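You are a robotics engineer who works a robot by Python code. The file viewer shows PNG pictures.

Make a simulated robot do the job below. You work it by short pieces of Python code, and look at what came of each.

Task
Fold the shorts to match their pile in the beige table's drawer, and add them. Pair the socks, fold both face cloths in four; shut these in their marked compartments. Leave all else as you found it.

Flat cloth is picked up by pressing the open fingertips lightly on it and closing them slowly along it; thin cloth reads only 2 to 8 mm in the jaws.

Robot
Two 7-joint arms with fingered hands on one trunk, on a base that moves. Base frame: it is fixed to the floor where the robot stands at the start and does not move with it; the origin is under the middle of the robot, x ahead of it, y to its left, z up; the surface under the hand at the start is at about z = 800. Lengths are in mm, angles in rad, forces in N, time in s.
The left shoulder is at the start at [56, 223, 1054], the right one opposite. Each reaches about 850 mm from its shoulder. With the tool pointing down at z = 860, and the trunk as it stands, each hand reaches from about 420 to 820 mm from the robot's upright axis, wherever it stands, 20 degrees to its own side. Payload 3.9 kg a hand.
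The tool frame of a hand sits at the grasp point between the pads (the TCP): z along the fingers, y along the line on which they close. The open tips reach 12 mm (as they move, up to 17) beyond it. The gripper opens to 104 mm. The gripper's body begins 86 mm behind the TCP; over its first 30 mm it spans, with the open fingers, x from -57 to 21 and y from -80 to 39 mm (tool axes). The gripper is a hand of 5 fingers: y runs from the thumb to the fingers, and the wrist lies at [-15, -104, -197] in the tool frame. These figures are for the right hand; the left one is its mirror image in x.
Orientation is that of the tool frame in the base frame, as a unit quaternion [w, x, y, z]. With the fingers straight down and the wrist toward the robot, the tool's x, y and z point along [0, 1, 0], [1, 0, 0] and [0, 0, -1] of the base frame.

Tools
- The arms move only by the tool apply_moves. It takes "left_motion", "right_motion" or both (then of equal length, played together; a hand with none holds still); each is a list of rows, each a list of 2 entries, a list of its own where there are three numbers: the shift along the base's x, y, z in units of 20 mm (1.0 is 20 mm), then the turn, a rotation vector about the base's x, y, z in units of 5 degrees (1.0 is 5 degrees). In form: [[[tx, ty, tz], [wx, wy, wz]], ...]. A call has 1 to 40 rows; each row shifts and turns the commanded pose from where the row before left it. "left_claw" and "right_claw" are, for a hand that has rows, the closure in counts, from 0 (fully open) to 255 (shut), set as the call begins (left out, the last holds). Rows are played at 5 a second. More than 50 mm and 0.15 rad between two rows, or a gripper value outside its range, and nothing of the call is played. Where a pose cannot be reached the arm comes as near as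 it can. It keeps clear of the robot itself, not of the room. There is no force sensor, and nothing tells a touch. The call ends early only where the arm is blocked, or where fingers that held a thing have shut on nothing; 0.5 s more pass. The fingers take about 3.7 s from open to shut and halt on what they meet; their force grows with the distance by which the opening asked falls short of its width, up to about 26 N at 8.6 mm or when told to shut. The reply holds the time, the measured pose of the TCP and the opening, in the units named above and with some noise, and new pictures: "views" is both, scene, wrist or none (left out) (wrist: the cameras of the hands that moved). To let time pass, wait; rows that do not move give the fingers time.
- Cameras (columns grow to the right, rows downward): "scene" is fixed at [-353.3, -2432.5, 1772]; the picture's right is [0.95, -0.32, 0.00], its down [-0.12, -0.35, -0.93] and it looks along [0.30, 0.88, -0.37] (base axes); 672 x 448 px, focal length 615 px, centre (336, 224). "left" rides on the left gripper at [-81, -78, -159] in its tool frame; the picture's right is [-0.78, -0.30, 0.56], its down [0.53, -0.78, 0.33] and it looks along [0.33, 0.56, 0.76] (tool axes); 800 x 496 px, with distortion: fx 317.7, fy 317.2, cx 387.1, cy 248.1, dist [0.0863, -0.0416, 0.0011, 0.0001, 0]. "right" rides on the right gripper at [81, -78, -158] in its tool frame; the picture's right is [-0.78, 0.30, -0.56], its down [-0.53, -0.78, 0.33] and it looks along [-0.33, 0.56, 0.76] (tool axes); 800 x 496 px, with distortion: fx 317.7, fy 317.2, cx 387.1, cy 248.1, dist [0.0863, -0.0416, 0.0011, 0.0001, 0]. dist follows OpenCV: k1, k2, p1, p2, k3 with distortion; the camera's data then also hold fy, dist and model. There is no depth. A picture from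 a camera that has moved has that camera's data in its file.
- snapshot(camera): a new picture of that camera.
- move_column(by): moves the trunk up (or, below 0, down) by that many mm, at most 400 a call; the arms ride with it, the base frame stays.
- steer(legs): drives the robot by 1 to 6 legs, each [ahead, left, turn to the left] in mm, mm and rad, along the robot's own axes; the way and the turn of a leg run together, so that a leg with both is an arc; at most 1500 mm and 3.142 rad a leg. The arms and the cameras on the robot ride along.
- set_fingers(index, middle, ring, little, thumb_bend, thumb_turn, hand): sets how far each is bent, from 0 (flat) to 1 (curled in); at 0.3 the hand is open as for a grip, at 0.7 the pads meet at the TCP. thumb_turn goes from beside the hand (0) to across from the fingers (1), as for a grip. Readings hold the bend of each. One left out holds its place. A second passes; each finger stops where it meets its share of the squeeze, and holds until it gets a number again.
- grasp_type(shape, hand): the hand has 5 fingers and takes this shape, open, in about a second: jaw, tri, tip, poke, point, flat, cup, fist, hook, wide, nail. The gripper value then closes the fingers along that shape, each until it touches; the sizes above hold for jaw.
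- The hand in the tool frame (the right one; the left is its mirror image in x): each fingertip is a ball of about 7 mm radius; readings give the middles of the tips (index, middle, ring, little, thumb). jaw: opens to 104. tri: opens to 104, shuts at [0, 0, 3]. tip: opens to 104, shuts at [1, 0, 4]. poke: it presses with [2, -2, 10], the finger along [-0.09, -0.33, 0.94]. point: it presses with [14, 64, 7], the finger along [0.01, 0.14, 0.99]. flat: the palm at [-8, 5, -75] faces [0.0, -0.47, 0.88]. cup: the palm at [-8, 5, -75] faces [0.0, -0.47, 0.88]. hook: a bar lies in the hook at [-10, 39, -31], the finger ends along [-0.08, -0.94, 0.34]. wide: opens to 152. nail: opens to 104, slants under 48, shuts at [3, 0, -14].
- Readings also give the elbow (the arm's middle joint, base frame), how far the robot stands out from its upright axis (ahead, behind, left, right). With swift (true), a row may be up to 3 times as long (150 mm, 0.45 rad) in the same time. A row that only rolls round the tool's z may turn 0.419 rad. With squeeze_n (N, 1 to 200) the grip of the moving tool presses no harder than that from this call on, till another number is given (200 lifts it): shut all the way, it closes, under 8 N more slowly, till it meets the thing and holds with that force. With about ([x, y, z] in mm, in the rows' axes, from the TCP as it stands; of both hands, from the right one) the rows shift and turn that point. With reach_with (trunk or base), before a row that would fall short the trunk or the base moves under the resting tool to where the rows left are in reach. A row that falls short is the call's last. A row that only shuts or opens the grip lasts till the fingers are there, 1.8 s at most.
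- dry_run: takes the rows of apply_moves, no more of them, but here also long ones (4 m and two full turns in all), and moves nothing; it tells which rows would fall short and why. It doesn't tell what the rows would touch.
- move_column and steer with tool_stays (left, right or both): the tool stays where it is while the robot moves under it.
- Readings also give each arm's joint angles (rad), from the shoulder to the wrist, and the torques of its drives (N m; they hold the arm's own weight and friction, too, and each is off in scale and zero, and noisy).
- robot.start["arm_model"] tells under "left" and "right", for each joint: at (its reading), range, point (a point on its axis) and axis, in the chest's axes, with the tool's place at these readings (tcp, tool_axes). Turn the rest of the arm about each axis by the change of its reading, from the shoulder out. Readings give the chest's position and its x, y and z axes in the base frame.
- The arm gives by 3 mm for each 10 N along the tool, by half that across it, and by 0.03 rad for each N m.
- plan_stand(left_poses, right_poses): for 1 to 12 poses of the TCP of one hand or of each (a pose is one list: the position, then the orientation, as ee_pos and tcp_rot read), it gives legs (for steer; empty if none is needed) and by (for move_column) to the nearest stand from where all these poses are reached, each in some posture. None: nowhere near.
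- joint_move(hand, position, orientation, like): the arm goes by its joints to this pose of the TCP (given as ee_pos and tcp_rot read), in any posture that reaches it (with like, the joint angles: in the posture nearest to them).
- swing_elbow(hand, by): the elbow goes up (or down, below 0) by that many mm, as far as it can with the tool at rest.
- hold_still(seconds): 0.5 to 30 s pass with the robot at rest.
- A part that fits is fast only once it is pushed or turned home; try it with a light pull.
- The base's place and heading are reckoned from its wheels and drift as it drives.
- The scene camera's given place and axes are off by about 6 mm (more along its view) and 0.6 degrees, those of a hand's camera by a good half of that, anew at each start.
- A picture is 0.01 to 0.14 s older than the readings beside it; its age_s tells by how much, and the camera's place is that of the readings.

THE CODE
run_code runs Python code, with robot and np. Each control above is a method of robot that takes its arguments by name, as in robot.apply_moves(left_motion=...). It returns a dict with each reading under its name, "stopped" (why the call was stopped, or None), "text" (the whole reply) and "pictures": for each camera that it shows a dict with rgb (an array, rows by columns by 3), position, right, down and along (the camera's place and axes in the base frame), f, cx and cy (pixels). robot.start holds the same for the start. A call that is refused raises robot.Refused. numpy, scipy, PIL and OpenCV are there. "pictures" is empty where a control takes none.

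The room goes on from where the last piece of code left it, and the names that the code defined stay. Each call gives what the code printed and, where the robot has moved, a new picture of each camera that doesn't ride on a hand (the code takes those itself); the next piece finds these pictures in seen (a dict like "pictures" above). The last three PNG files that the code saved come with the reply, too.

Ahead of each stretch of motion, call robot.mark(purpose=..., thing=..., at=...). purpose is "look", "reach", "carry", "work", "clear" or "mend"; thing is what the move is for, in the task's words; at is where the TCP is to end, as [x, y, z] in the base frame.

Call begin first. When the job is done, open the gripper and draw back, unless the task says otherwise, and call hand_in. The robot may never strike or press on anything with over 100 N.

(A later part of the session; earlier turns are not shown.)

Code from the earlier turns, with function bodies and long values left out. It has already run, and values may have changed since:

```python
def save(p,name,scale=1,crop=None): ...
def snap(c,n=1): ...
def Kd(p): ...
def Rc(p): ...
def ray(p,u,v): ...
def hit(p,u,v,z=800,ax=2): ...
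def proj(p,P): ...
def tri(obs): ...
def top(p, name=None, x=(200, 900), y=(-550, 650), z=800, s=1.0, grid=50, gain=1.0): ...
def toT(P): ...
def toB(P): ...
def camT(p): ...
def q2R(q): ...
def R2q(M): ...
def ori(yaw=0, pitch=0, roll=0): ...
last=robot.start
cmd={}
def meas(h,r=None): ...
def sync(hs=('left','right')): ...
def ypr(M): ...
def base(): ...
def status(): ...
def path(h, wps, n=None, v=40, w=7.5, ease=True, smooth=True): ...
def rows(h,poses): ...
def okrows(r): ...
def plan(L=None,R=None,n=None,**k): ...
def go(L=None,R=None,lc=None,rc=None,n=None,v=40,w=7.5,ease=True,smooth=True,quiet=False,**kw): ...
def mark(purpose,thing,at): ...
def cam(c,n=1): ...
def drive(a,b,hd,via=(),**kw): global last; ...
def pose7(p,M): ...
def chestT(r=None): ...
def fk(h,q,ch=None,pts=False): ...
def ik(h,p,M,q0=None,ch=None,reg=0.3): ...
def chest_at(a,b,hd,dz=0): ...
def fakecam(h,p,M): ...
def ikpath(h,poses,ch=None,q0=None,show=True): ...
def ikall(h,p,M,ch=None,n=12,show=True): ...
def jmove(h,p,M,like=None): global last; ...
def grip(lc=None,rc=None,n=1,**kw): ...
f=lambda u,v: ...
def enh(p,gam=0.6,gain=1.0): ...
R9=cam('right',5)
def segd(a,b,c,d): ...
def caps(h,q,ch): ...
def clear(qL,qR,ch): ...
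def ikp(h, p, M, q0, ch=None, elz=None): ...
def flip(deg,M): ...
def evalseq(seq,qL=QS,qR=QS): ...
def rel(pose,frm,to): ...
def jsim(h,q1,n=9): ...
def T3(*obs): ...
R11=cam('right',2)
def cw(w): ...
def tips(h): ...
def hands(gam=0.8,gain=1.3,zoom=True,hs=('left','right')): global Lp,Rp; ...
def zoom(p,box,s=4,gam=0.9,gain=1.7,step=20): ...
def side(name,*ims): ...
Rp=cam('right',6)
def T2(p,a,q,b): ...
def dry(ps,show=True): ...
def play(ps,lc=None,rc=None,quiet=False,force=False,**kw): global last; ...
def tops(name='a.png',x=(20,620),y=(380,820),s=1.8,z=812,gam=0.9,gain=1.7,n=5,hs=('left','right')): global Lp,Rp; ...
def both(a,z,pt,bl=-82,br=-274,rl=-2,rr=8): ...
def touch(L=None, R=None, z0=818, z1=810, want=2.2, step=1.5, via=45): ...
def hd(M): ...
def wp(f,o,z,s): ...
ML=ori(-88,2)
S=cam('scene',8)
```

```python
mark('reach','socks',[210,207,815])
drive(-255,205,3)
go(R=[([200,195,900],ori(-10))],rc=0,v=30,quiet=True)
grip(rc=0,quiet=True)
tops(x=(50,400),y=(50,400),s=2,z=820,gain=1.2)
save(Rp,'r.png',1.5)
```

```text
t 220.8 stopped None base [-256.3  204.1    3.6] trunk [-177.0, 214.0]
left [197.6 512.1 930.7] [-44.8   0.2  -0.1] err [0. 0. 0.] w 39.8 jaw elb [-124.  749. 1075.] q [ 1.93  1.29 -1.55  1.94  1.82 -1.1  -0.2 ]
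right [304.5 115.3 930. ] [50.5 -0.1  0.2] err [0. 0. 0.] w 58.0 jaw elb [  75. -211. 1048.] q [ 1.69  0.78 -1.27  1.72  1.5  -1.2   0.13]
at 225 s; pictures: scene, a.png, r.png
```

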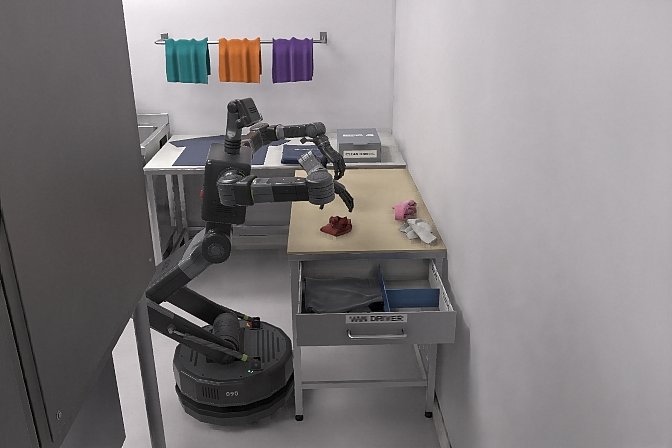

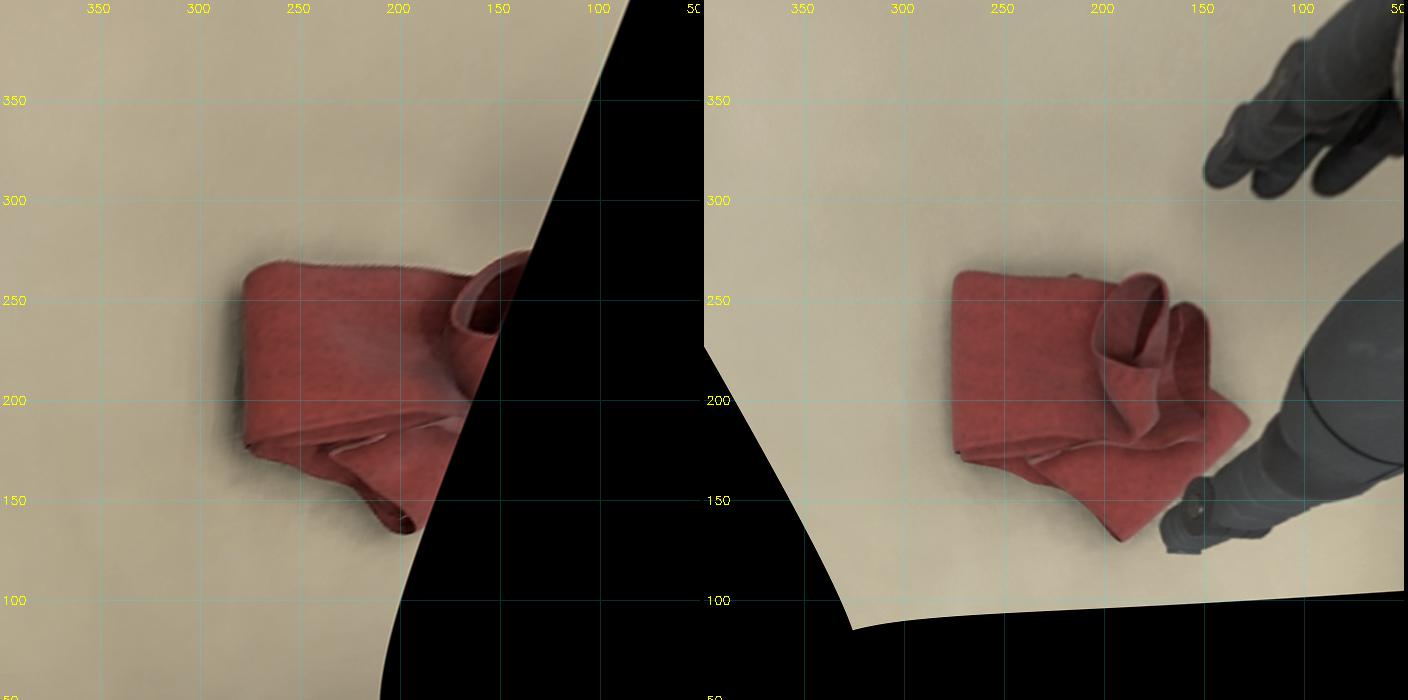

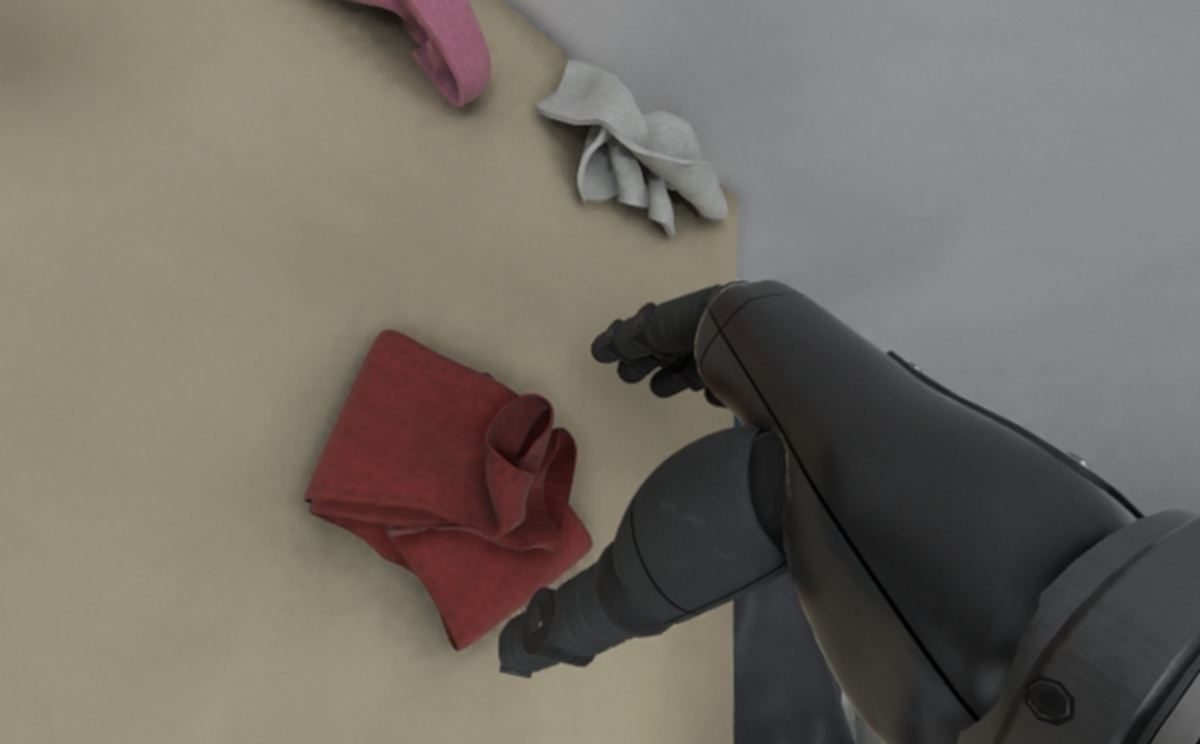

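```python
MR=ori(-10,0)
go(R=[([211,217,850],MR),([211,217,812.5],MR)],v=22)
grip(rc=255,n=12,squeeze_n=10)
print(last['right_fingertips'])
if last['right_width']>30: grip(rc=255,n=6)
mark('carry','socks',[440,-95,680])
go(R=[([211,217,850],MR),([240,170,895],ori(-5))],v=22)
hands(gain=1.2,zoom=False)
S=cam('scene',8); save(enh(S,0.8,1.1),'s.png',7,(280,170,450,270))
```

```text
t 228.8 stopped None base [-256.3  204.1    3.6] trunk [-177.0, 214.0]
left [197.8 512.4 930.6] [-44.8   0.2  -0.1] err [ 0.2  0.4 -0.1] w 39.8 jaw elb [-123.  749. 1074.] q [ 1.94  1.29 -1.55  1.95  1.82 -1.11 -0.19]
right [211.  217.1 812.2] [-9.9  0.1  0.1] err [ 0.   0.1 -0.3] w 96.2 jaw elb [ 135.  -81. 1051.] q [ 1.74  0.34 -1.71  2.01  0.91 -1.67  1.93]
t 235.3 stopped None base [-256.3  204.1    3.6] trunk [-177.0, 214.0]
left [197.8 512.4 930.6] [-44.8   0.2  -0.1] err [ 0.2  0.4 -0.1] w 39.8 jaw elb [-123.  749. 1074.] q [ 1.94  1.29 -1.55  1.94  1.82 -1.11 -0.19]
right [210.9 217.1 812.7] [-9.9  0.1  0.1] err [-0.1  0.1  0.2] w 6.0 jaw elb [ 135.  -81. 1051.] q [ 1.74  0.34 -1.71  2.01  0.91 -1.67  1.92]
[[6.0, 2.8, 3.7], [-11.7, 3.6, 3.9], [-27.3, 1.1, 0.8], [-44.7, 57.3, -18.9], [-1.1, -23.3, 3.5]]
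t 237.1 stopped None base [-256.3  204.1    3.6] trunk [-177.0, 214.0]
left [197.7 512.3 930.6] [-44.8   0.2  -0.1] err [ 0.1  0.2 -0.1] w 39.8 jaw elb [-124.  749. 1076.] q [ 1.93  1.29 -1.56  1.94  1.82 -1.1  -0.2 ]
right [239.9 170.4 894.8] [-5.3 -0.1 -0.1] err [-0.1  0.4 -0.2] w 6.0 jaw elb [ 113. -138. 1096.] q [ 1.88  0.52 -1.6   2.03  1.06 -1.61  1.66]
at 237 s; pictures: scene, l.png, r.png, s.png
```

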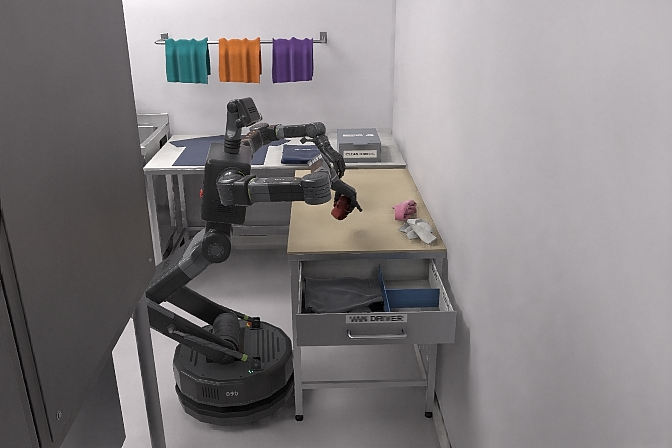

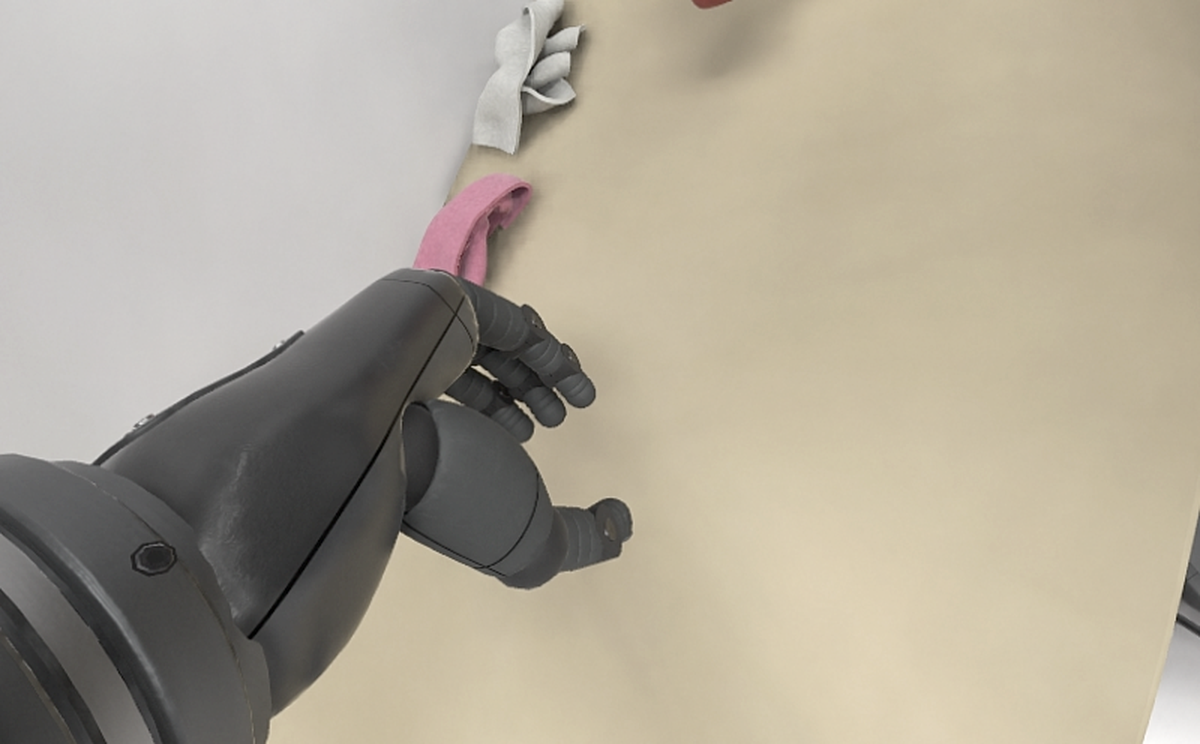

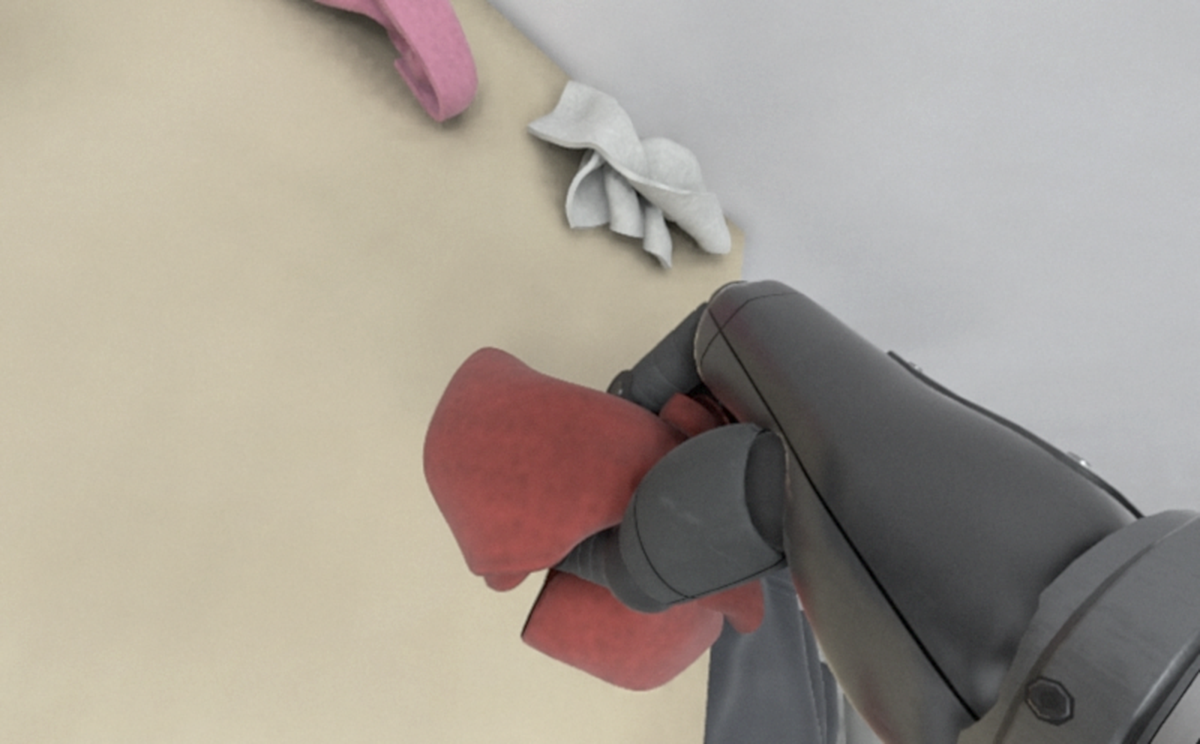

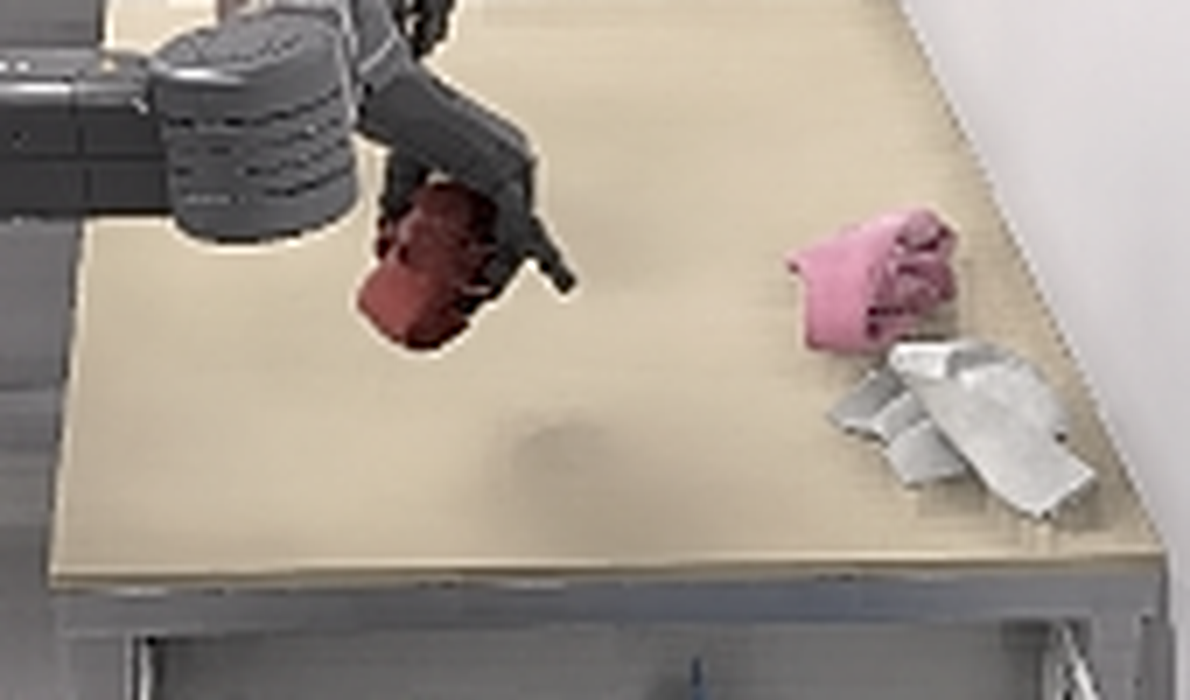

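```python
MR=ori(0,0,6)
go(R=[([350,20,900],ori(0,0,3)),([432,-80,860],MR)],v=35)
Rp=cam('right',3)
side('a.png',top(enh(Rp,0.8,1.3),None,x=(280,640),y=(-420,100),s=1.6,z=735),top(enh(Rp,0.8,1.3),None,x=(280,640),y=(-420,100),s=1.6,z=801))
S=cam('scene',8); save(enh(S,0.7,1.3),'s.png',6,(280,220,470,350))
```

```text
t 240.4 stopped None base [-256.3  204.1    3.6] trunk [-177.0, 214.0]
left [197.9 511.7 930.7] [-44.8   0.2  -0.1] err [ 0.3 -0.3  0. ] w 39.8 jaw elb [-124.  749. 1075.] q [ 1.93  1.29 -1.55  1.94  1.82 -1.1  -0.2 ]
right [432.3 -79.9 860. ] [-0.1 -0.   5.9] err [ 0.3  0.1 -0. ] w 5.2 jaw elb [  50. -239. 1053.] q [ 1.73  0.89 -1.56  1.32  1.31 -0.97  0.6 ]
at 240 s; pictures: scene, a.png, s.png
```

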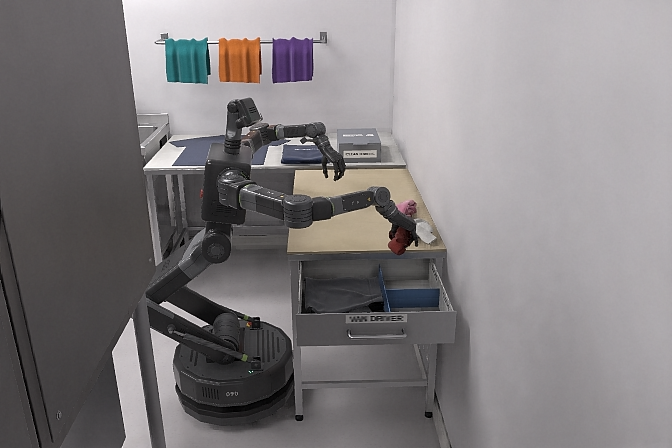

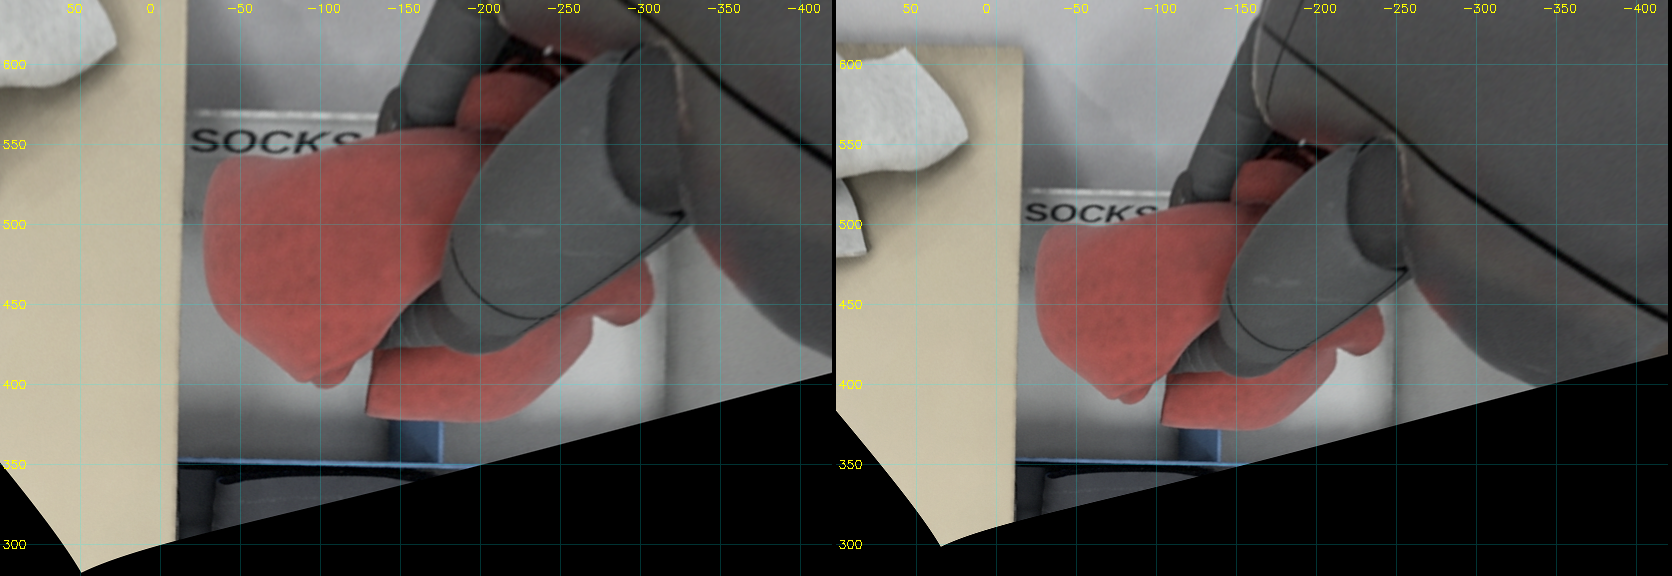

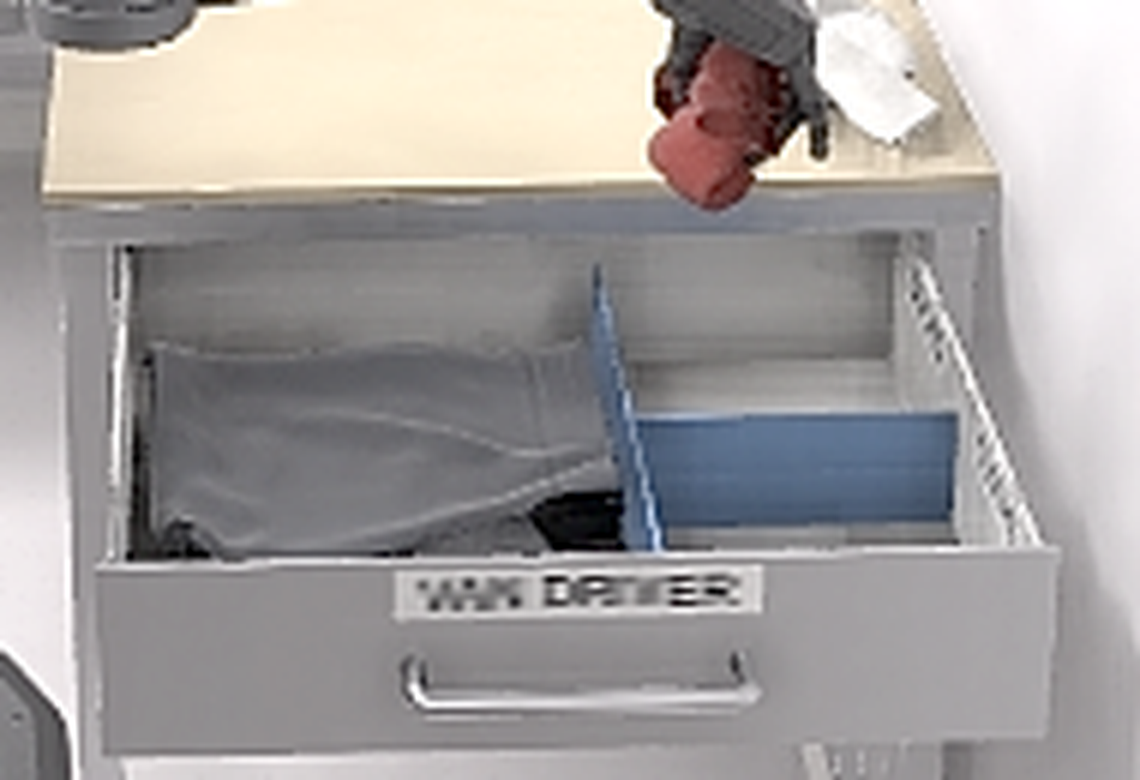

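```python
MR=ori(0,0,5)
go(R=[([451,-78,790],MR),([451,-76,720],MR),([451,-72,678],MR)],v=25)
grip(rc=cw(96),n=10,squeeze_n=200)
mark('clear','socks',[430,-60,880])
go(R=[([451,-74,730],MR),([440,-72,820],MR),([410,-60,880],ori(15))],v=30)
Rp=cam('right',3); save(enh(Rp,0.8,1.3),'r.png',1.5)
S=cam('scene',8); save(enh(S,0.7,1.3),'s.png',6,(280,220,470,350))
```

```text
t 243.0 stopped None base [-256.3  204.1    3.6] trunk [-177.0, 214.0]
left [197.9 511.8 930.7] [-44.8   0.2  -0.1] err [ 0.3 -0.2  0. ] w 39.8 jaw elb [-124.  750. 1076.] q [ 1.93  1.29 -1.56  1.94  1.82 -1.1  -0.2 ]
right [451.3 -71.6 677.9] [-0.1  0.2  5.2] err [ 0.3  0.4 -0.1] w 5.2 jaw elb [  73. -195.  976.] q [ 1.43  0.72 -1.63  1.03  1.21 -0.61  0.61]
t 245.8 stopped None base [-256.3  204.1    3.6] trunk [-177.0, 214.0]
left [197.9 511.8 930.7] [-44.8   0.2  -0.1] err [ 0.3 -0.2  0. ] w 39.8 jaw elb [-124.  750. 1076.] q [ 1.93  1.29 -1.56  1.94  1.82 -1.1  -0.2 ]
right [451.1 -72.4 677.6] [0.  0.2 5.2] err [ 0.1 -0.4 -0.4] w 96.2 jaw elb [  73. -195.  976.] q [ 1.43  0.72 -1.63  1.03  1.22 -0.61  0.61]
t 248.0 stopped None base [-256.3  204.1    3.6] trunk [-177.0, 214.0]
left [197.9 511.7 930.5] [-44.8   0.2  -0.1] err [ 0.3 -0.3 -0.2] w 39.8 jaw elb [-123.  749. 1075.] q [ 1.93  1.29 -1.56  1.94  1.82 -1.1  -0.2 ]
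right [410.2 -60.3 879.3] [15.1  0.2  0. ] err [ 0.2 -0.3 -0.7] w 96.2 jaw elb [  44. -244. 1063.] q [ 1.78  0.92 -1.56  1.41  1.38 -1.    0.35]
at 248 s; pictures: scene, r.png, s.png
```

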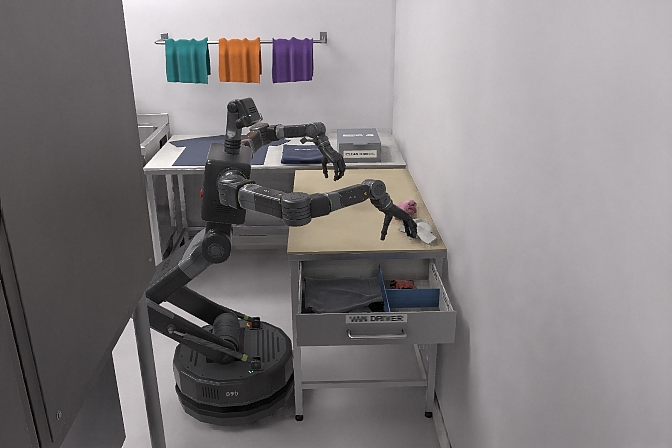

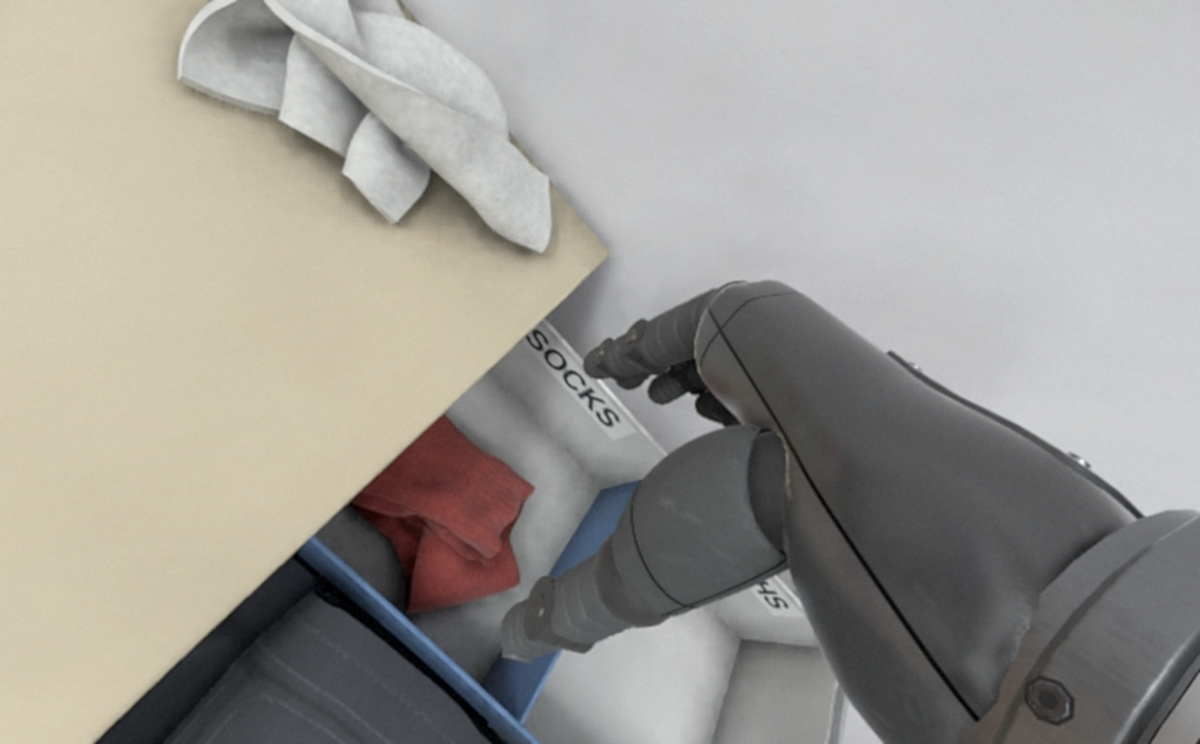

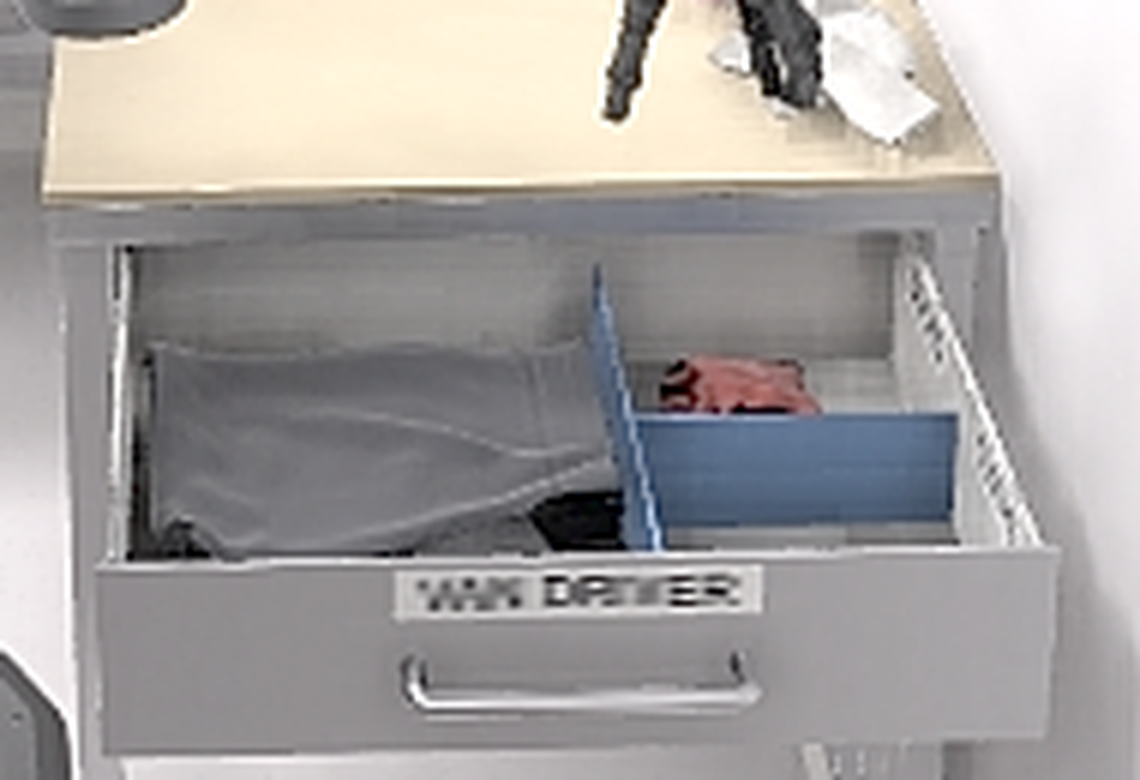

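```python
Rs=Rp
mark('reach','white face cloth',[520,215,850])
go(L=[([420,330,930],ori(-50))],R=[([430,10,915],ori(35))],lc=cw(45),rc=cw(45))
Lp=cam('left',4);Rp=cam('right',4)
save(enh(Lp,0.9,1.2),'l.png',1.5);save(enh(Rp,0.9,1.2),'r.png',1.5)
```

```text
t 251.0 stopped None base [-256.3  204.1    3.6] trunk [-177.0, 214.0]
left [420.  331.2 929.6] [-50.   -0.   -0.1] err [-0.   1.2 -0.4] w 43.2 jaw elb [  91.  553. 1090.] q [ 1.85  0.37 -1.53  0.95  1.85 -1.09 -0.39]
right [430.1  10.3 914.2] [34.9 -0.1 -0.1] err [ 0.1  0.3 -0.8] w 43.9 jaw elb [  82. -198. 1069.] q [ 1.79  0.73 -1.46  1.21  1.6  -1.08 -0.08]
at 251 s; pictures: scene, l.png, r.png
```

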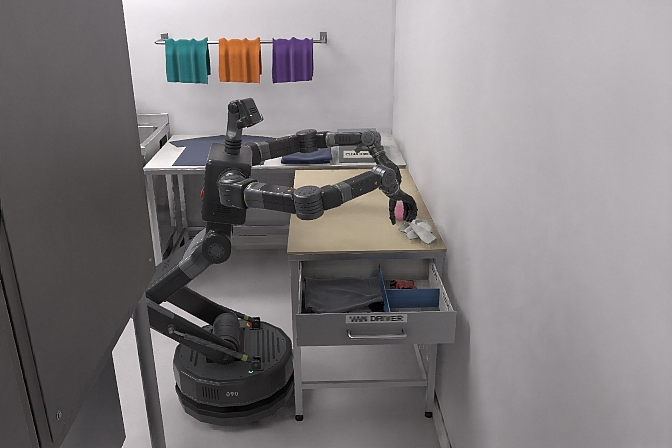

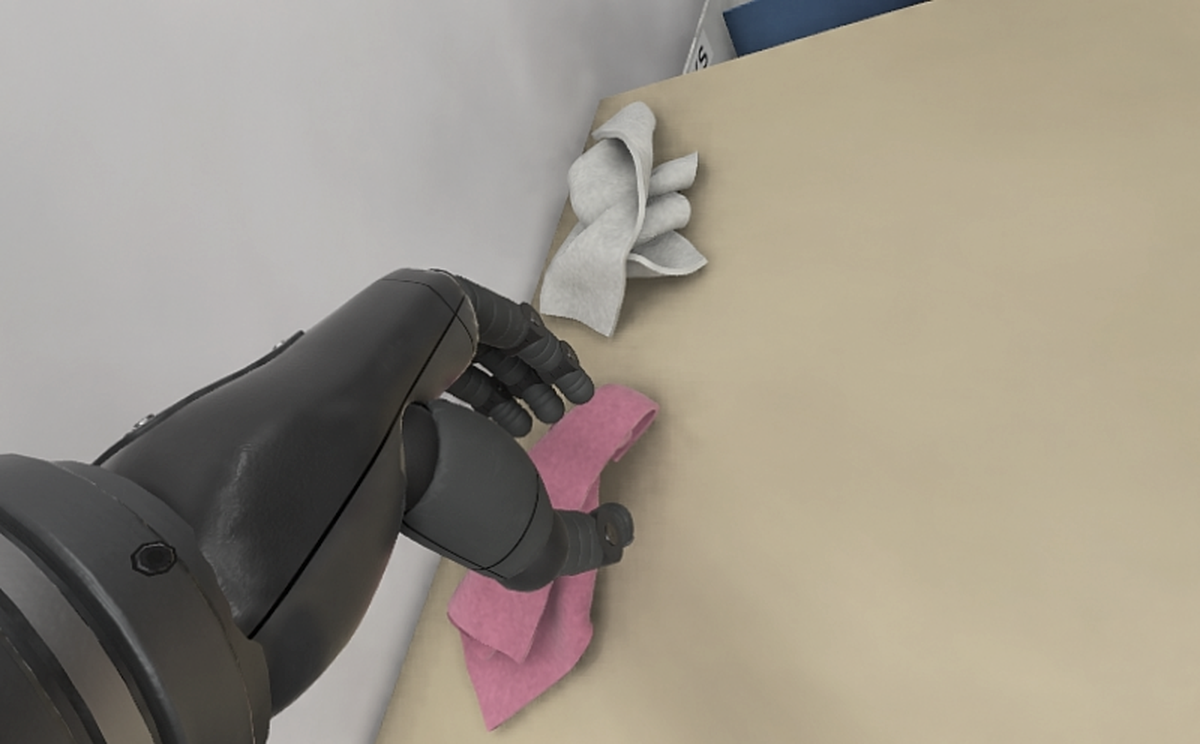

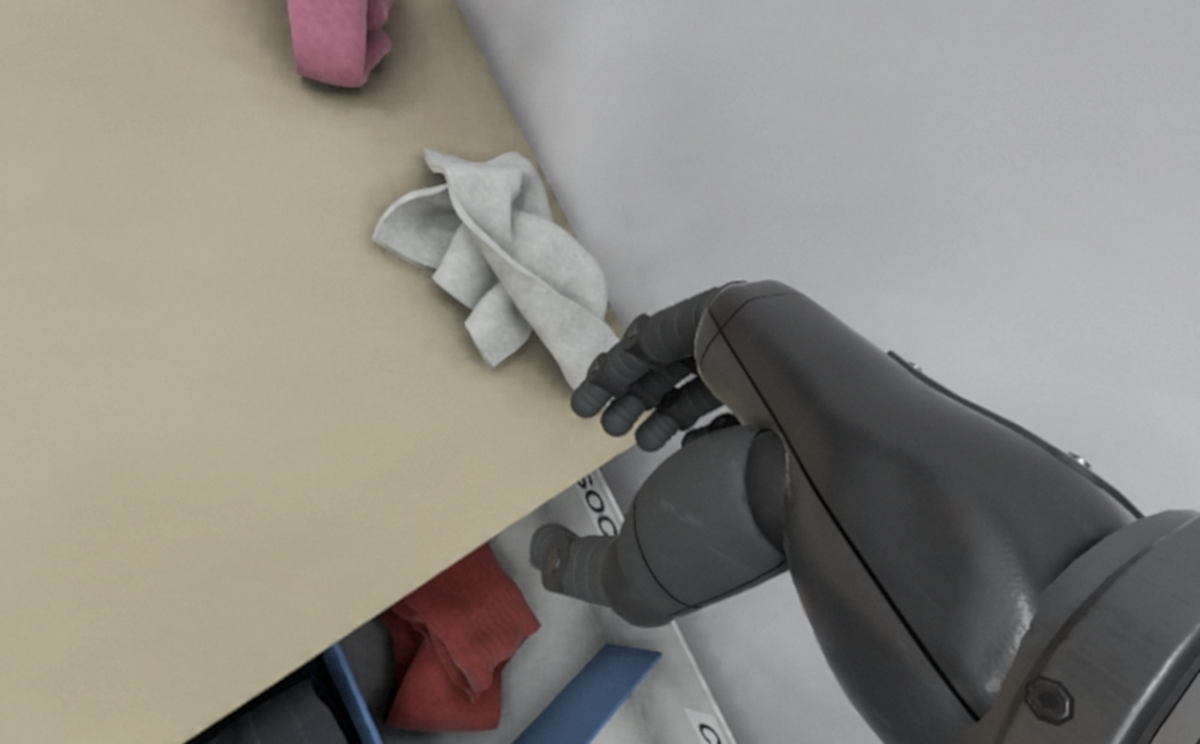

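```python
side('a.png',zoom(Lp,(345,55,490,235),5,1.0,1.25),zoom(Rp,(235,85,430,275),4.6,1.0,1.25))
side('b.png',zoom(Rs,(105,0,385,180),4.5,1.0,1.25))
side('c.png',zoom(R9,(305,40,445,190),5,1.0,1.25),zoom(R11,(265,205,445,380),4.4,1.0,1.25))
```

```text
at 251 s; pictures: a.png, b.png, c.png
```

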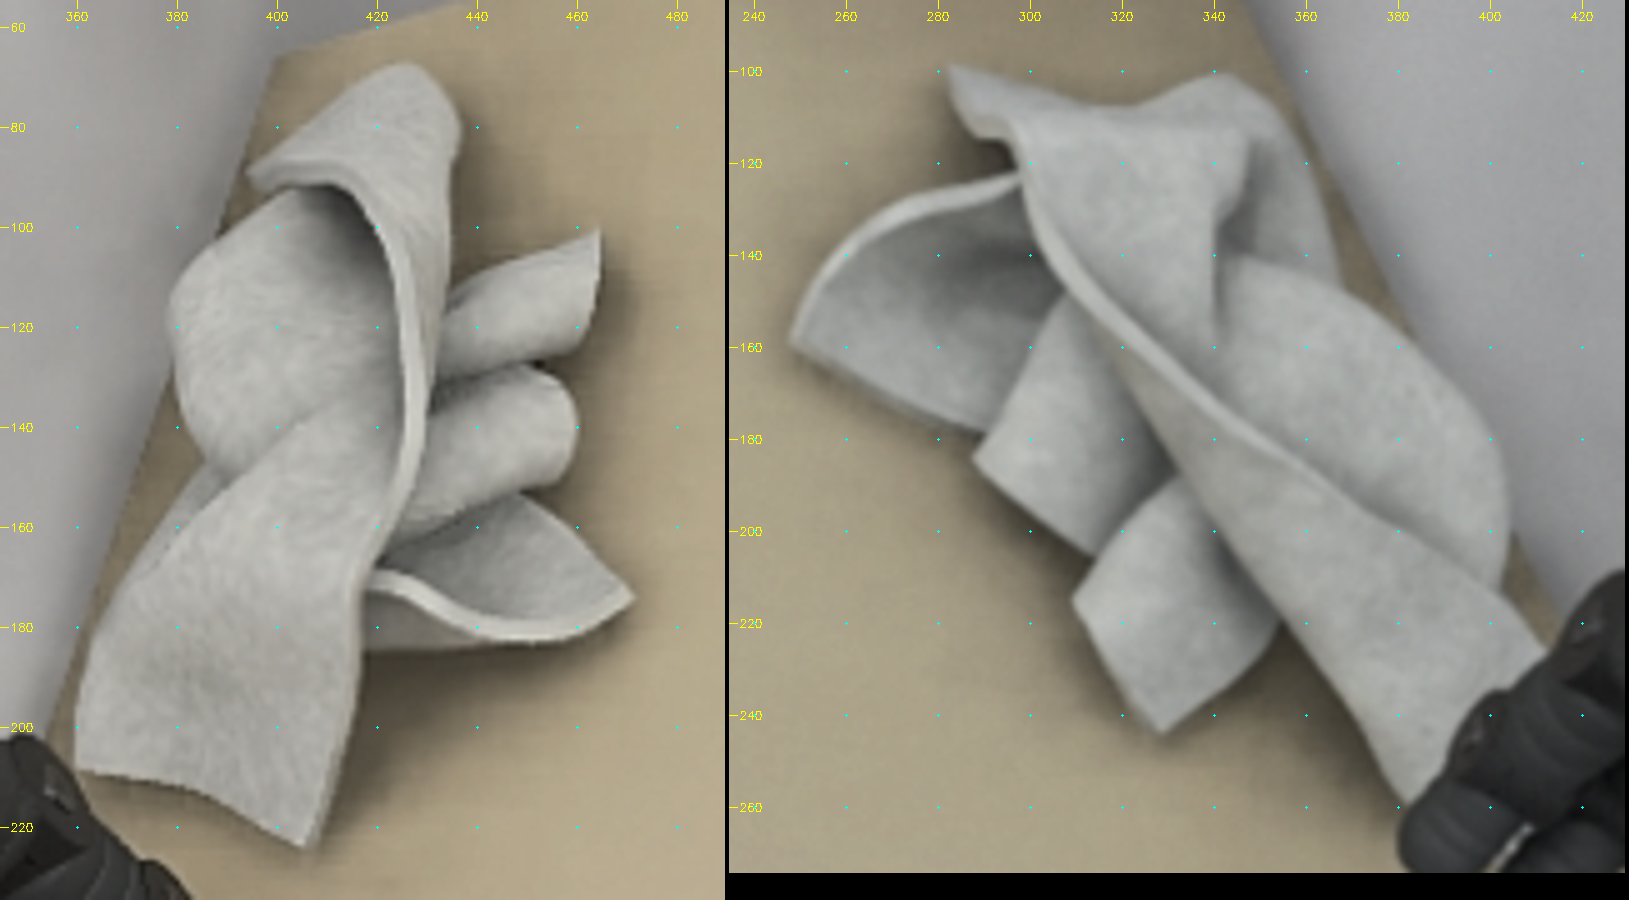

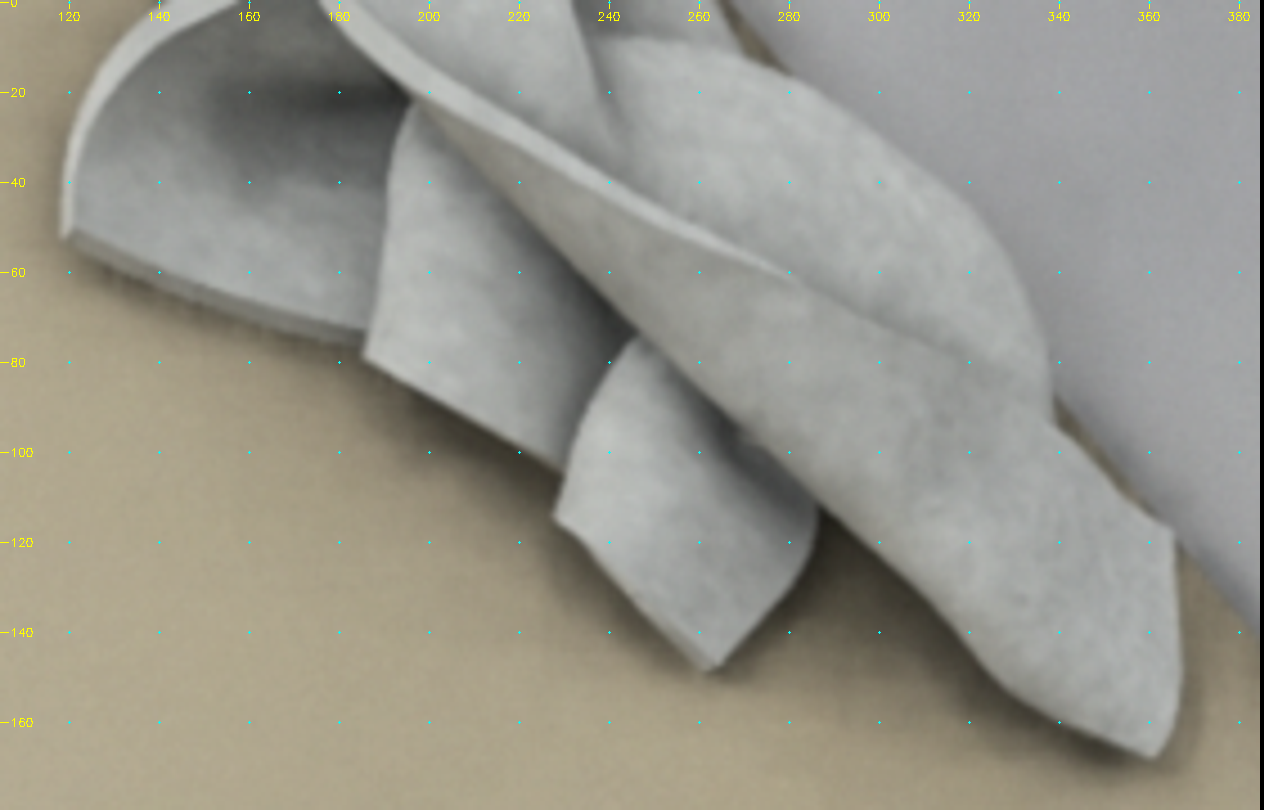

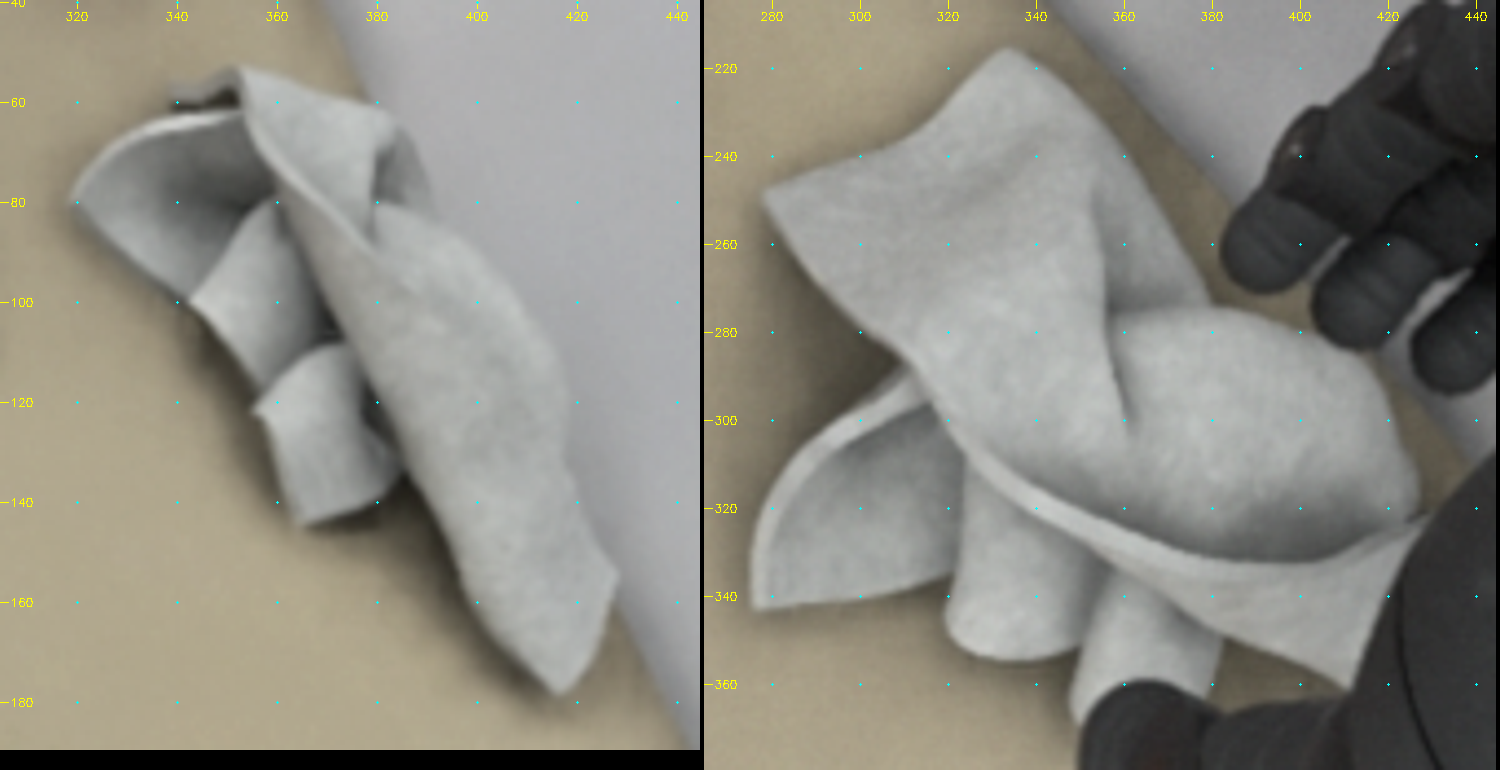

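```python
print('C1',T2(Lp,(405,223),Rp,(283.5,99)))
print('C2',T2(Lp,(394.5,89),Rs,(365,117)))
print('C2b',T2(Lp,(426,68),Rs,(361,167)))
print('C3',T2(Lp,(471,174),Rp,(248,159)),T2(Lp,(471,174),Rs,(118.5,52)))
print('C4',T2(Lp,(464,101),Rp,(328.5,244)),T2(Lp,(464,101),Rs,(262,148)))
print('fold +b',T2(Lp,(360,208),Rp,(343,101)))
def curve3(p,ptsp,q,ptsq):
    ptsq=np.array(ptsq,float); t=np.linspace(0,len(ptsq)-1,200); Q=np.stack([np.interp(t,np.arange(len(ptsq)),ptsq[:,k]) for k in (0,1)],1); out=[]
    for a in ptsp:
        best=min(((np.abs(np.array(r)).sum(),i,X) for i,(X,r) in ((i,tri([(p,*a),(q,*b)])) for i,b in enumerate(Q))),key=lambda x:x[0]); out.append(best[2]); 
    return np.array(out)
E=curve3(Lp,[(413,200),(417,172),(426,150),(427,125),(421,100),(408,89)],Rp,[(283.5,99),(290,112),(298,116),(304,138),(320,158),(345,178),(372,194),(402,212),(412,226)])
print(E.round())
```

```text
C1 (array([513. , 230.6, 812.4]), np.float64(0.9))
C2 (array([579.6,  48.2, 828.7]), np.float64(0.0))
C2b (array([545.3,  15.4, 815.8]), np.float64(1.9))
C3 (array([448.2, 172.2, 811.8]), np.float64(1.4)) (array([446.8, 173.7, 813.8]), np.float64(2.2))
C4 (array([481.2,  74.8, 810.1]), np.float64(0.9)) (array([478.9,  76.9, 811.5]), np.float64(2.1))
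fold +b (array([577.9, 218.1, 823.2]), np.float64(1.0))
[[504. 207. 823.]
 [492. 187. 847.]
 [474. 176. 866.]
 [492. 135. 852.]
 [503. 108. 859.]
 [530.  84. 856.]]
at 251 s; pictures: none, as the robot has not moved
```

```python
LW,RW=Lp,Rp
ML=ori(-15,35,-20); MR=ori(58,3,-20)
gL=np.array([508,199,832.]); gR=np.array([538,64,833.])
b0=tuple(base())
evalseq([(b0,(gL,ML),(gR,MR))],last['left_joint angles'],last['right_joint angles'])
go(L=[([430,250,900],ori(-25,25,-15)),(gL-45*ML[:,2],ML)],R=[([490,40,920],ori(50,3,-12)),(gR-50*MR[:,2],MR)],lc=cw(36),rc=cw(36),v=30)
print(tips('left').round(),tips('right').round())
hands(gam=1,gain=1.25,zoom=False)
```

```text
(np.float64(-256.3), np.float64(204.1), np.float64(3.6)) L 0 [ 1.5  0.2 -1.7  1.   0.2 -0.4  1.8] [105. 493. 985.] R 0 [ 1.6  0.3 -1.1  0.5  1.4 -0.9 -1. ] [ 136.  -64. 1006.] ((86, 'fing', 'fing'), (263, 'Lfore'))
t 253.6 stopped None base [-256.3  204.1    3.6] trunk [-177.0, 214.0]
left [486.4 218.9 866. ] [-14.9  34.8 -19.9] err [ 0.1  1.  -0.6] w 34.6 jaw elb [ 88. 531. 965.] q [ 1.44  0.3  -1.38  1.23  0.29 -0.55  1.41]
right [523.1  71.  879.3] [ 57.7   3.  -20. ] err [ 0.9  0.1 -0.6] w 36.9 jaw elb [ 130. -100. 1046.] q [ 1.7   0.4  -1.4   0.75  1.62 -0.9  -0.79]
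[[509. 212. 878.]
 [511. 227. 873.]
 [515. 243. 869.]
 [513. 262. 876.]
 [466. 219. 850.]] [[532.  94. 874.]
 [545.  87. 882.]
 [558.  80. 889.]
 [568.  75. 906.]
 [511.  49. 875.]]
at 254 s; pictures: scene, l.png, r.png
```

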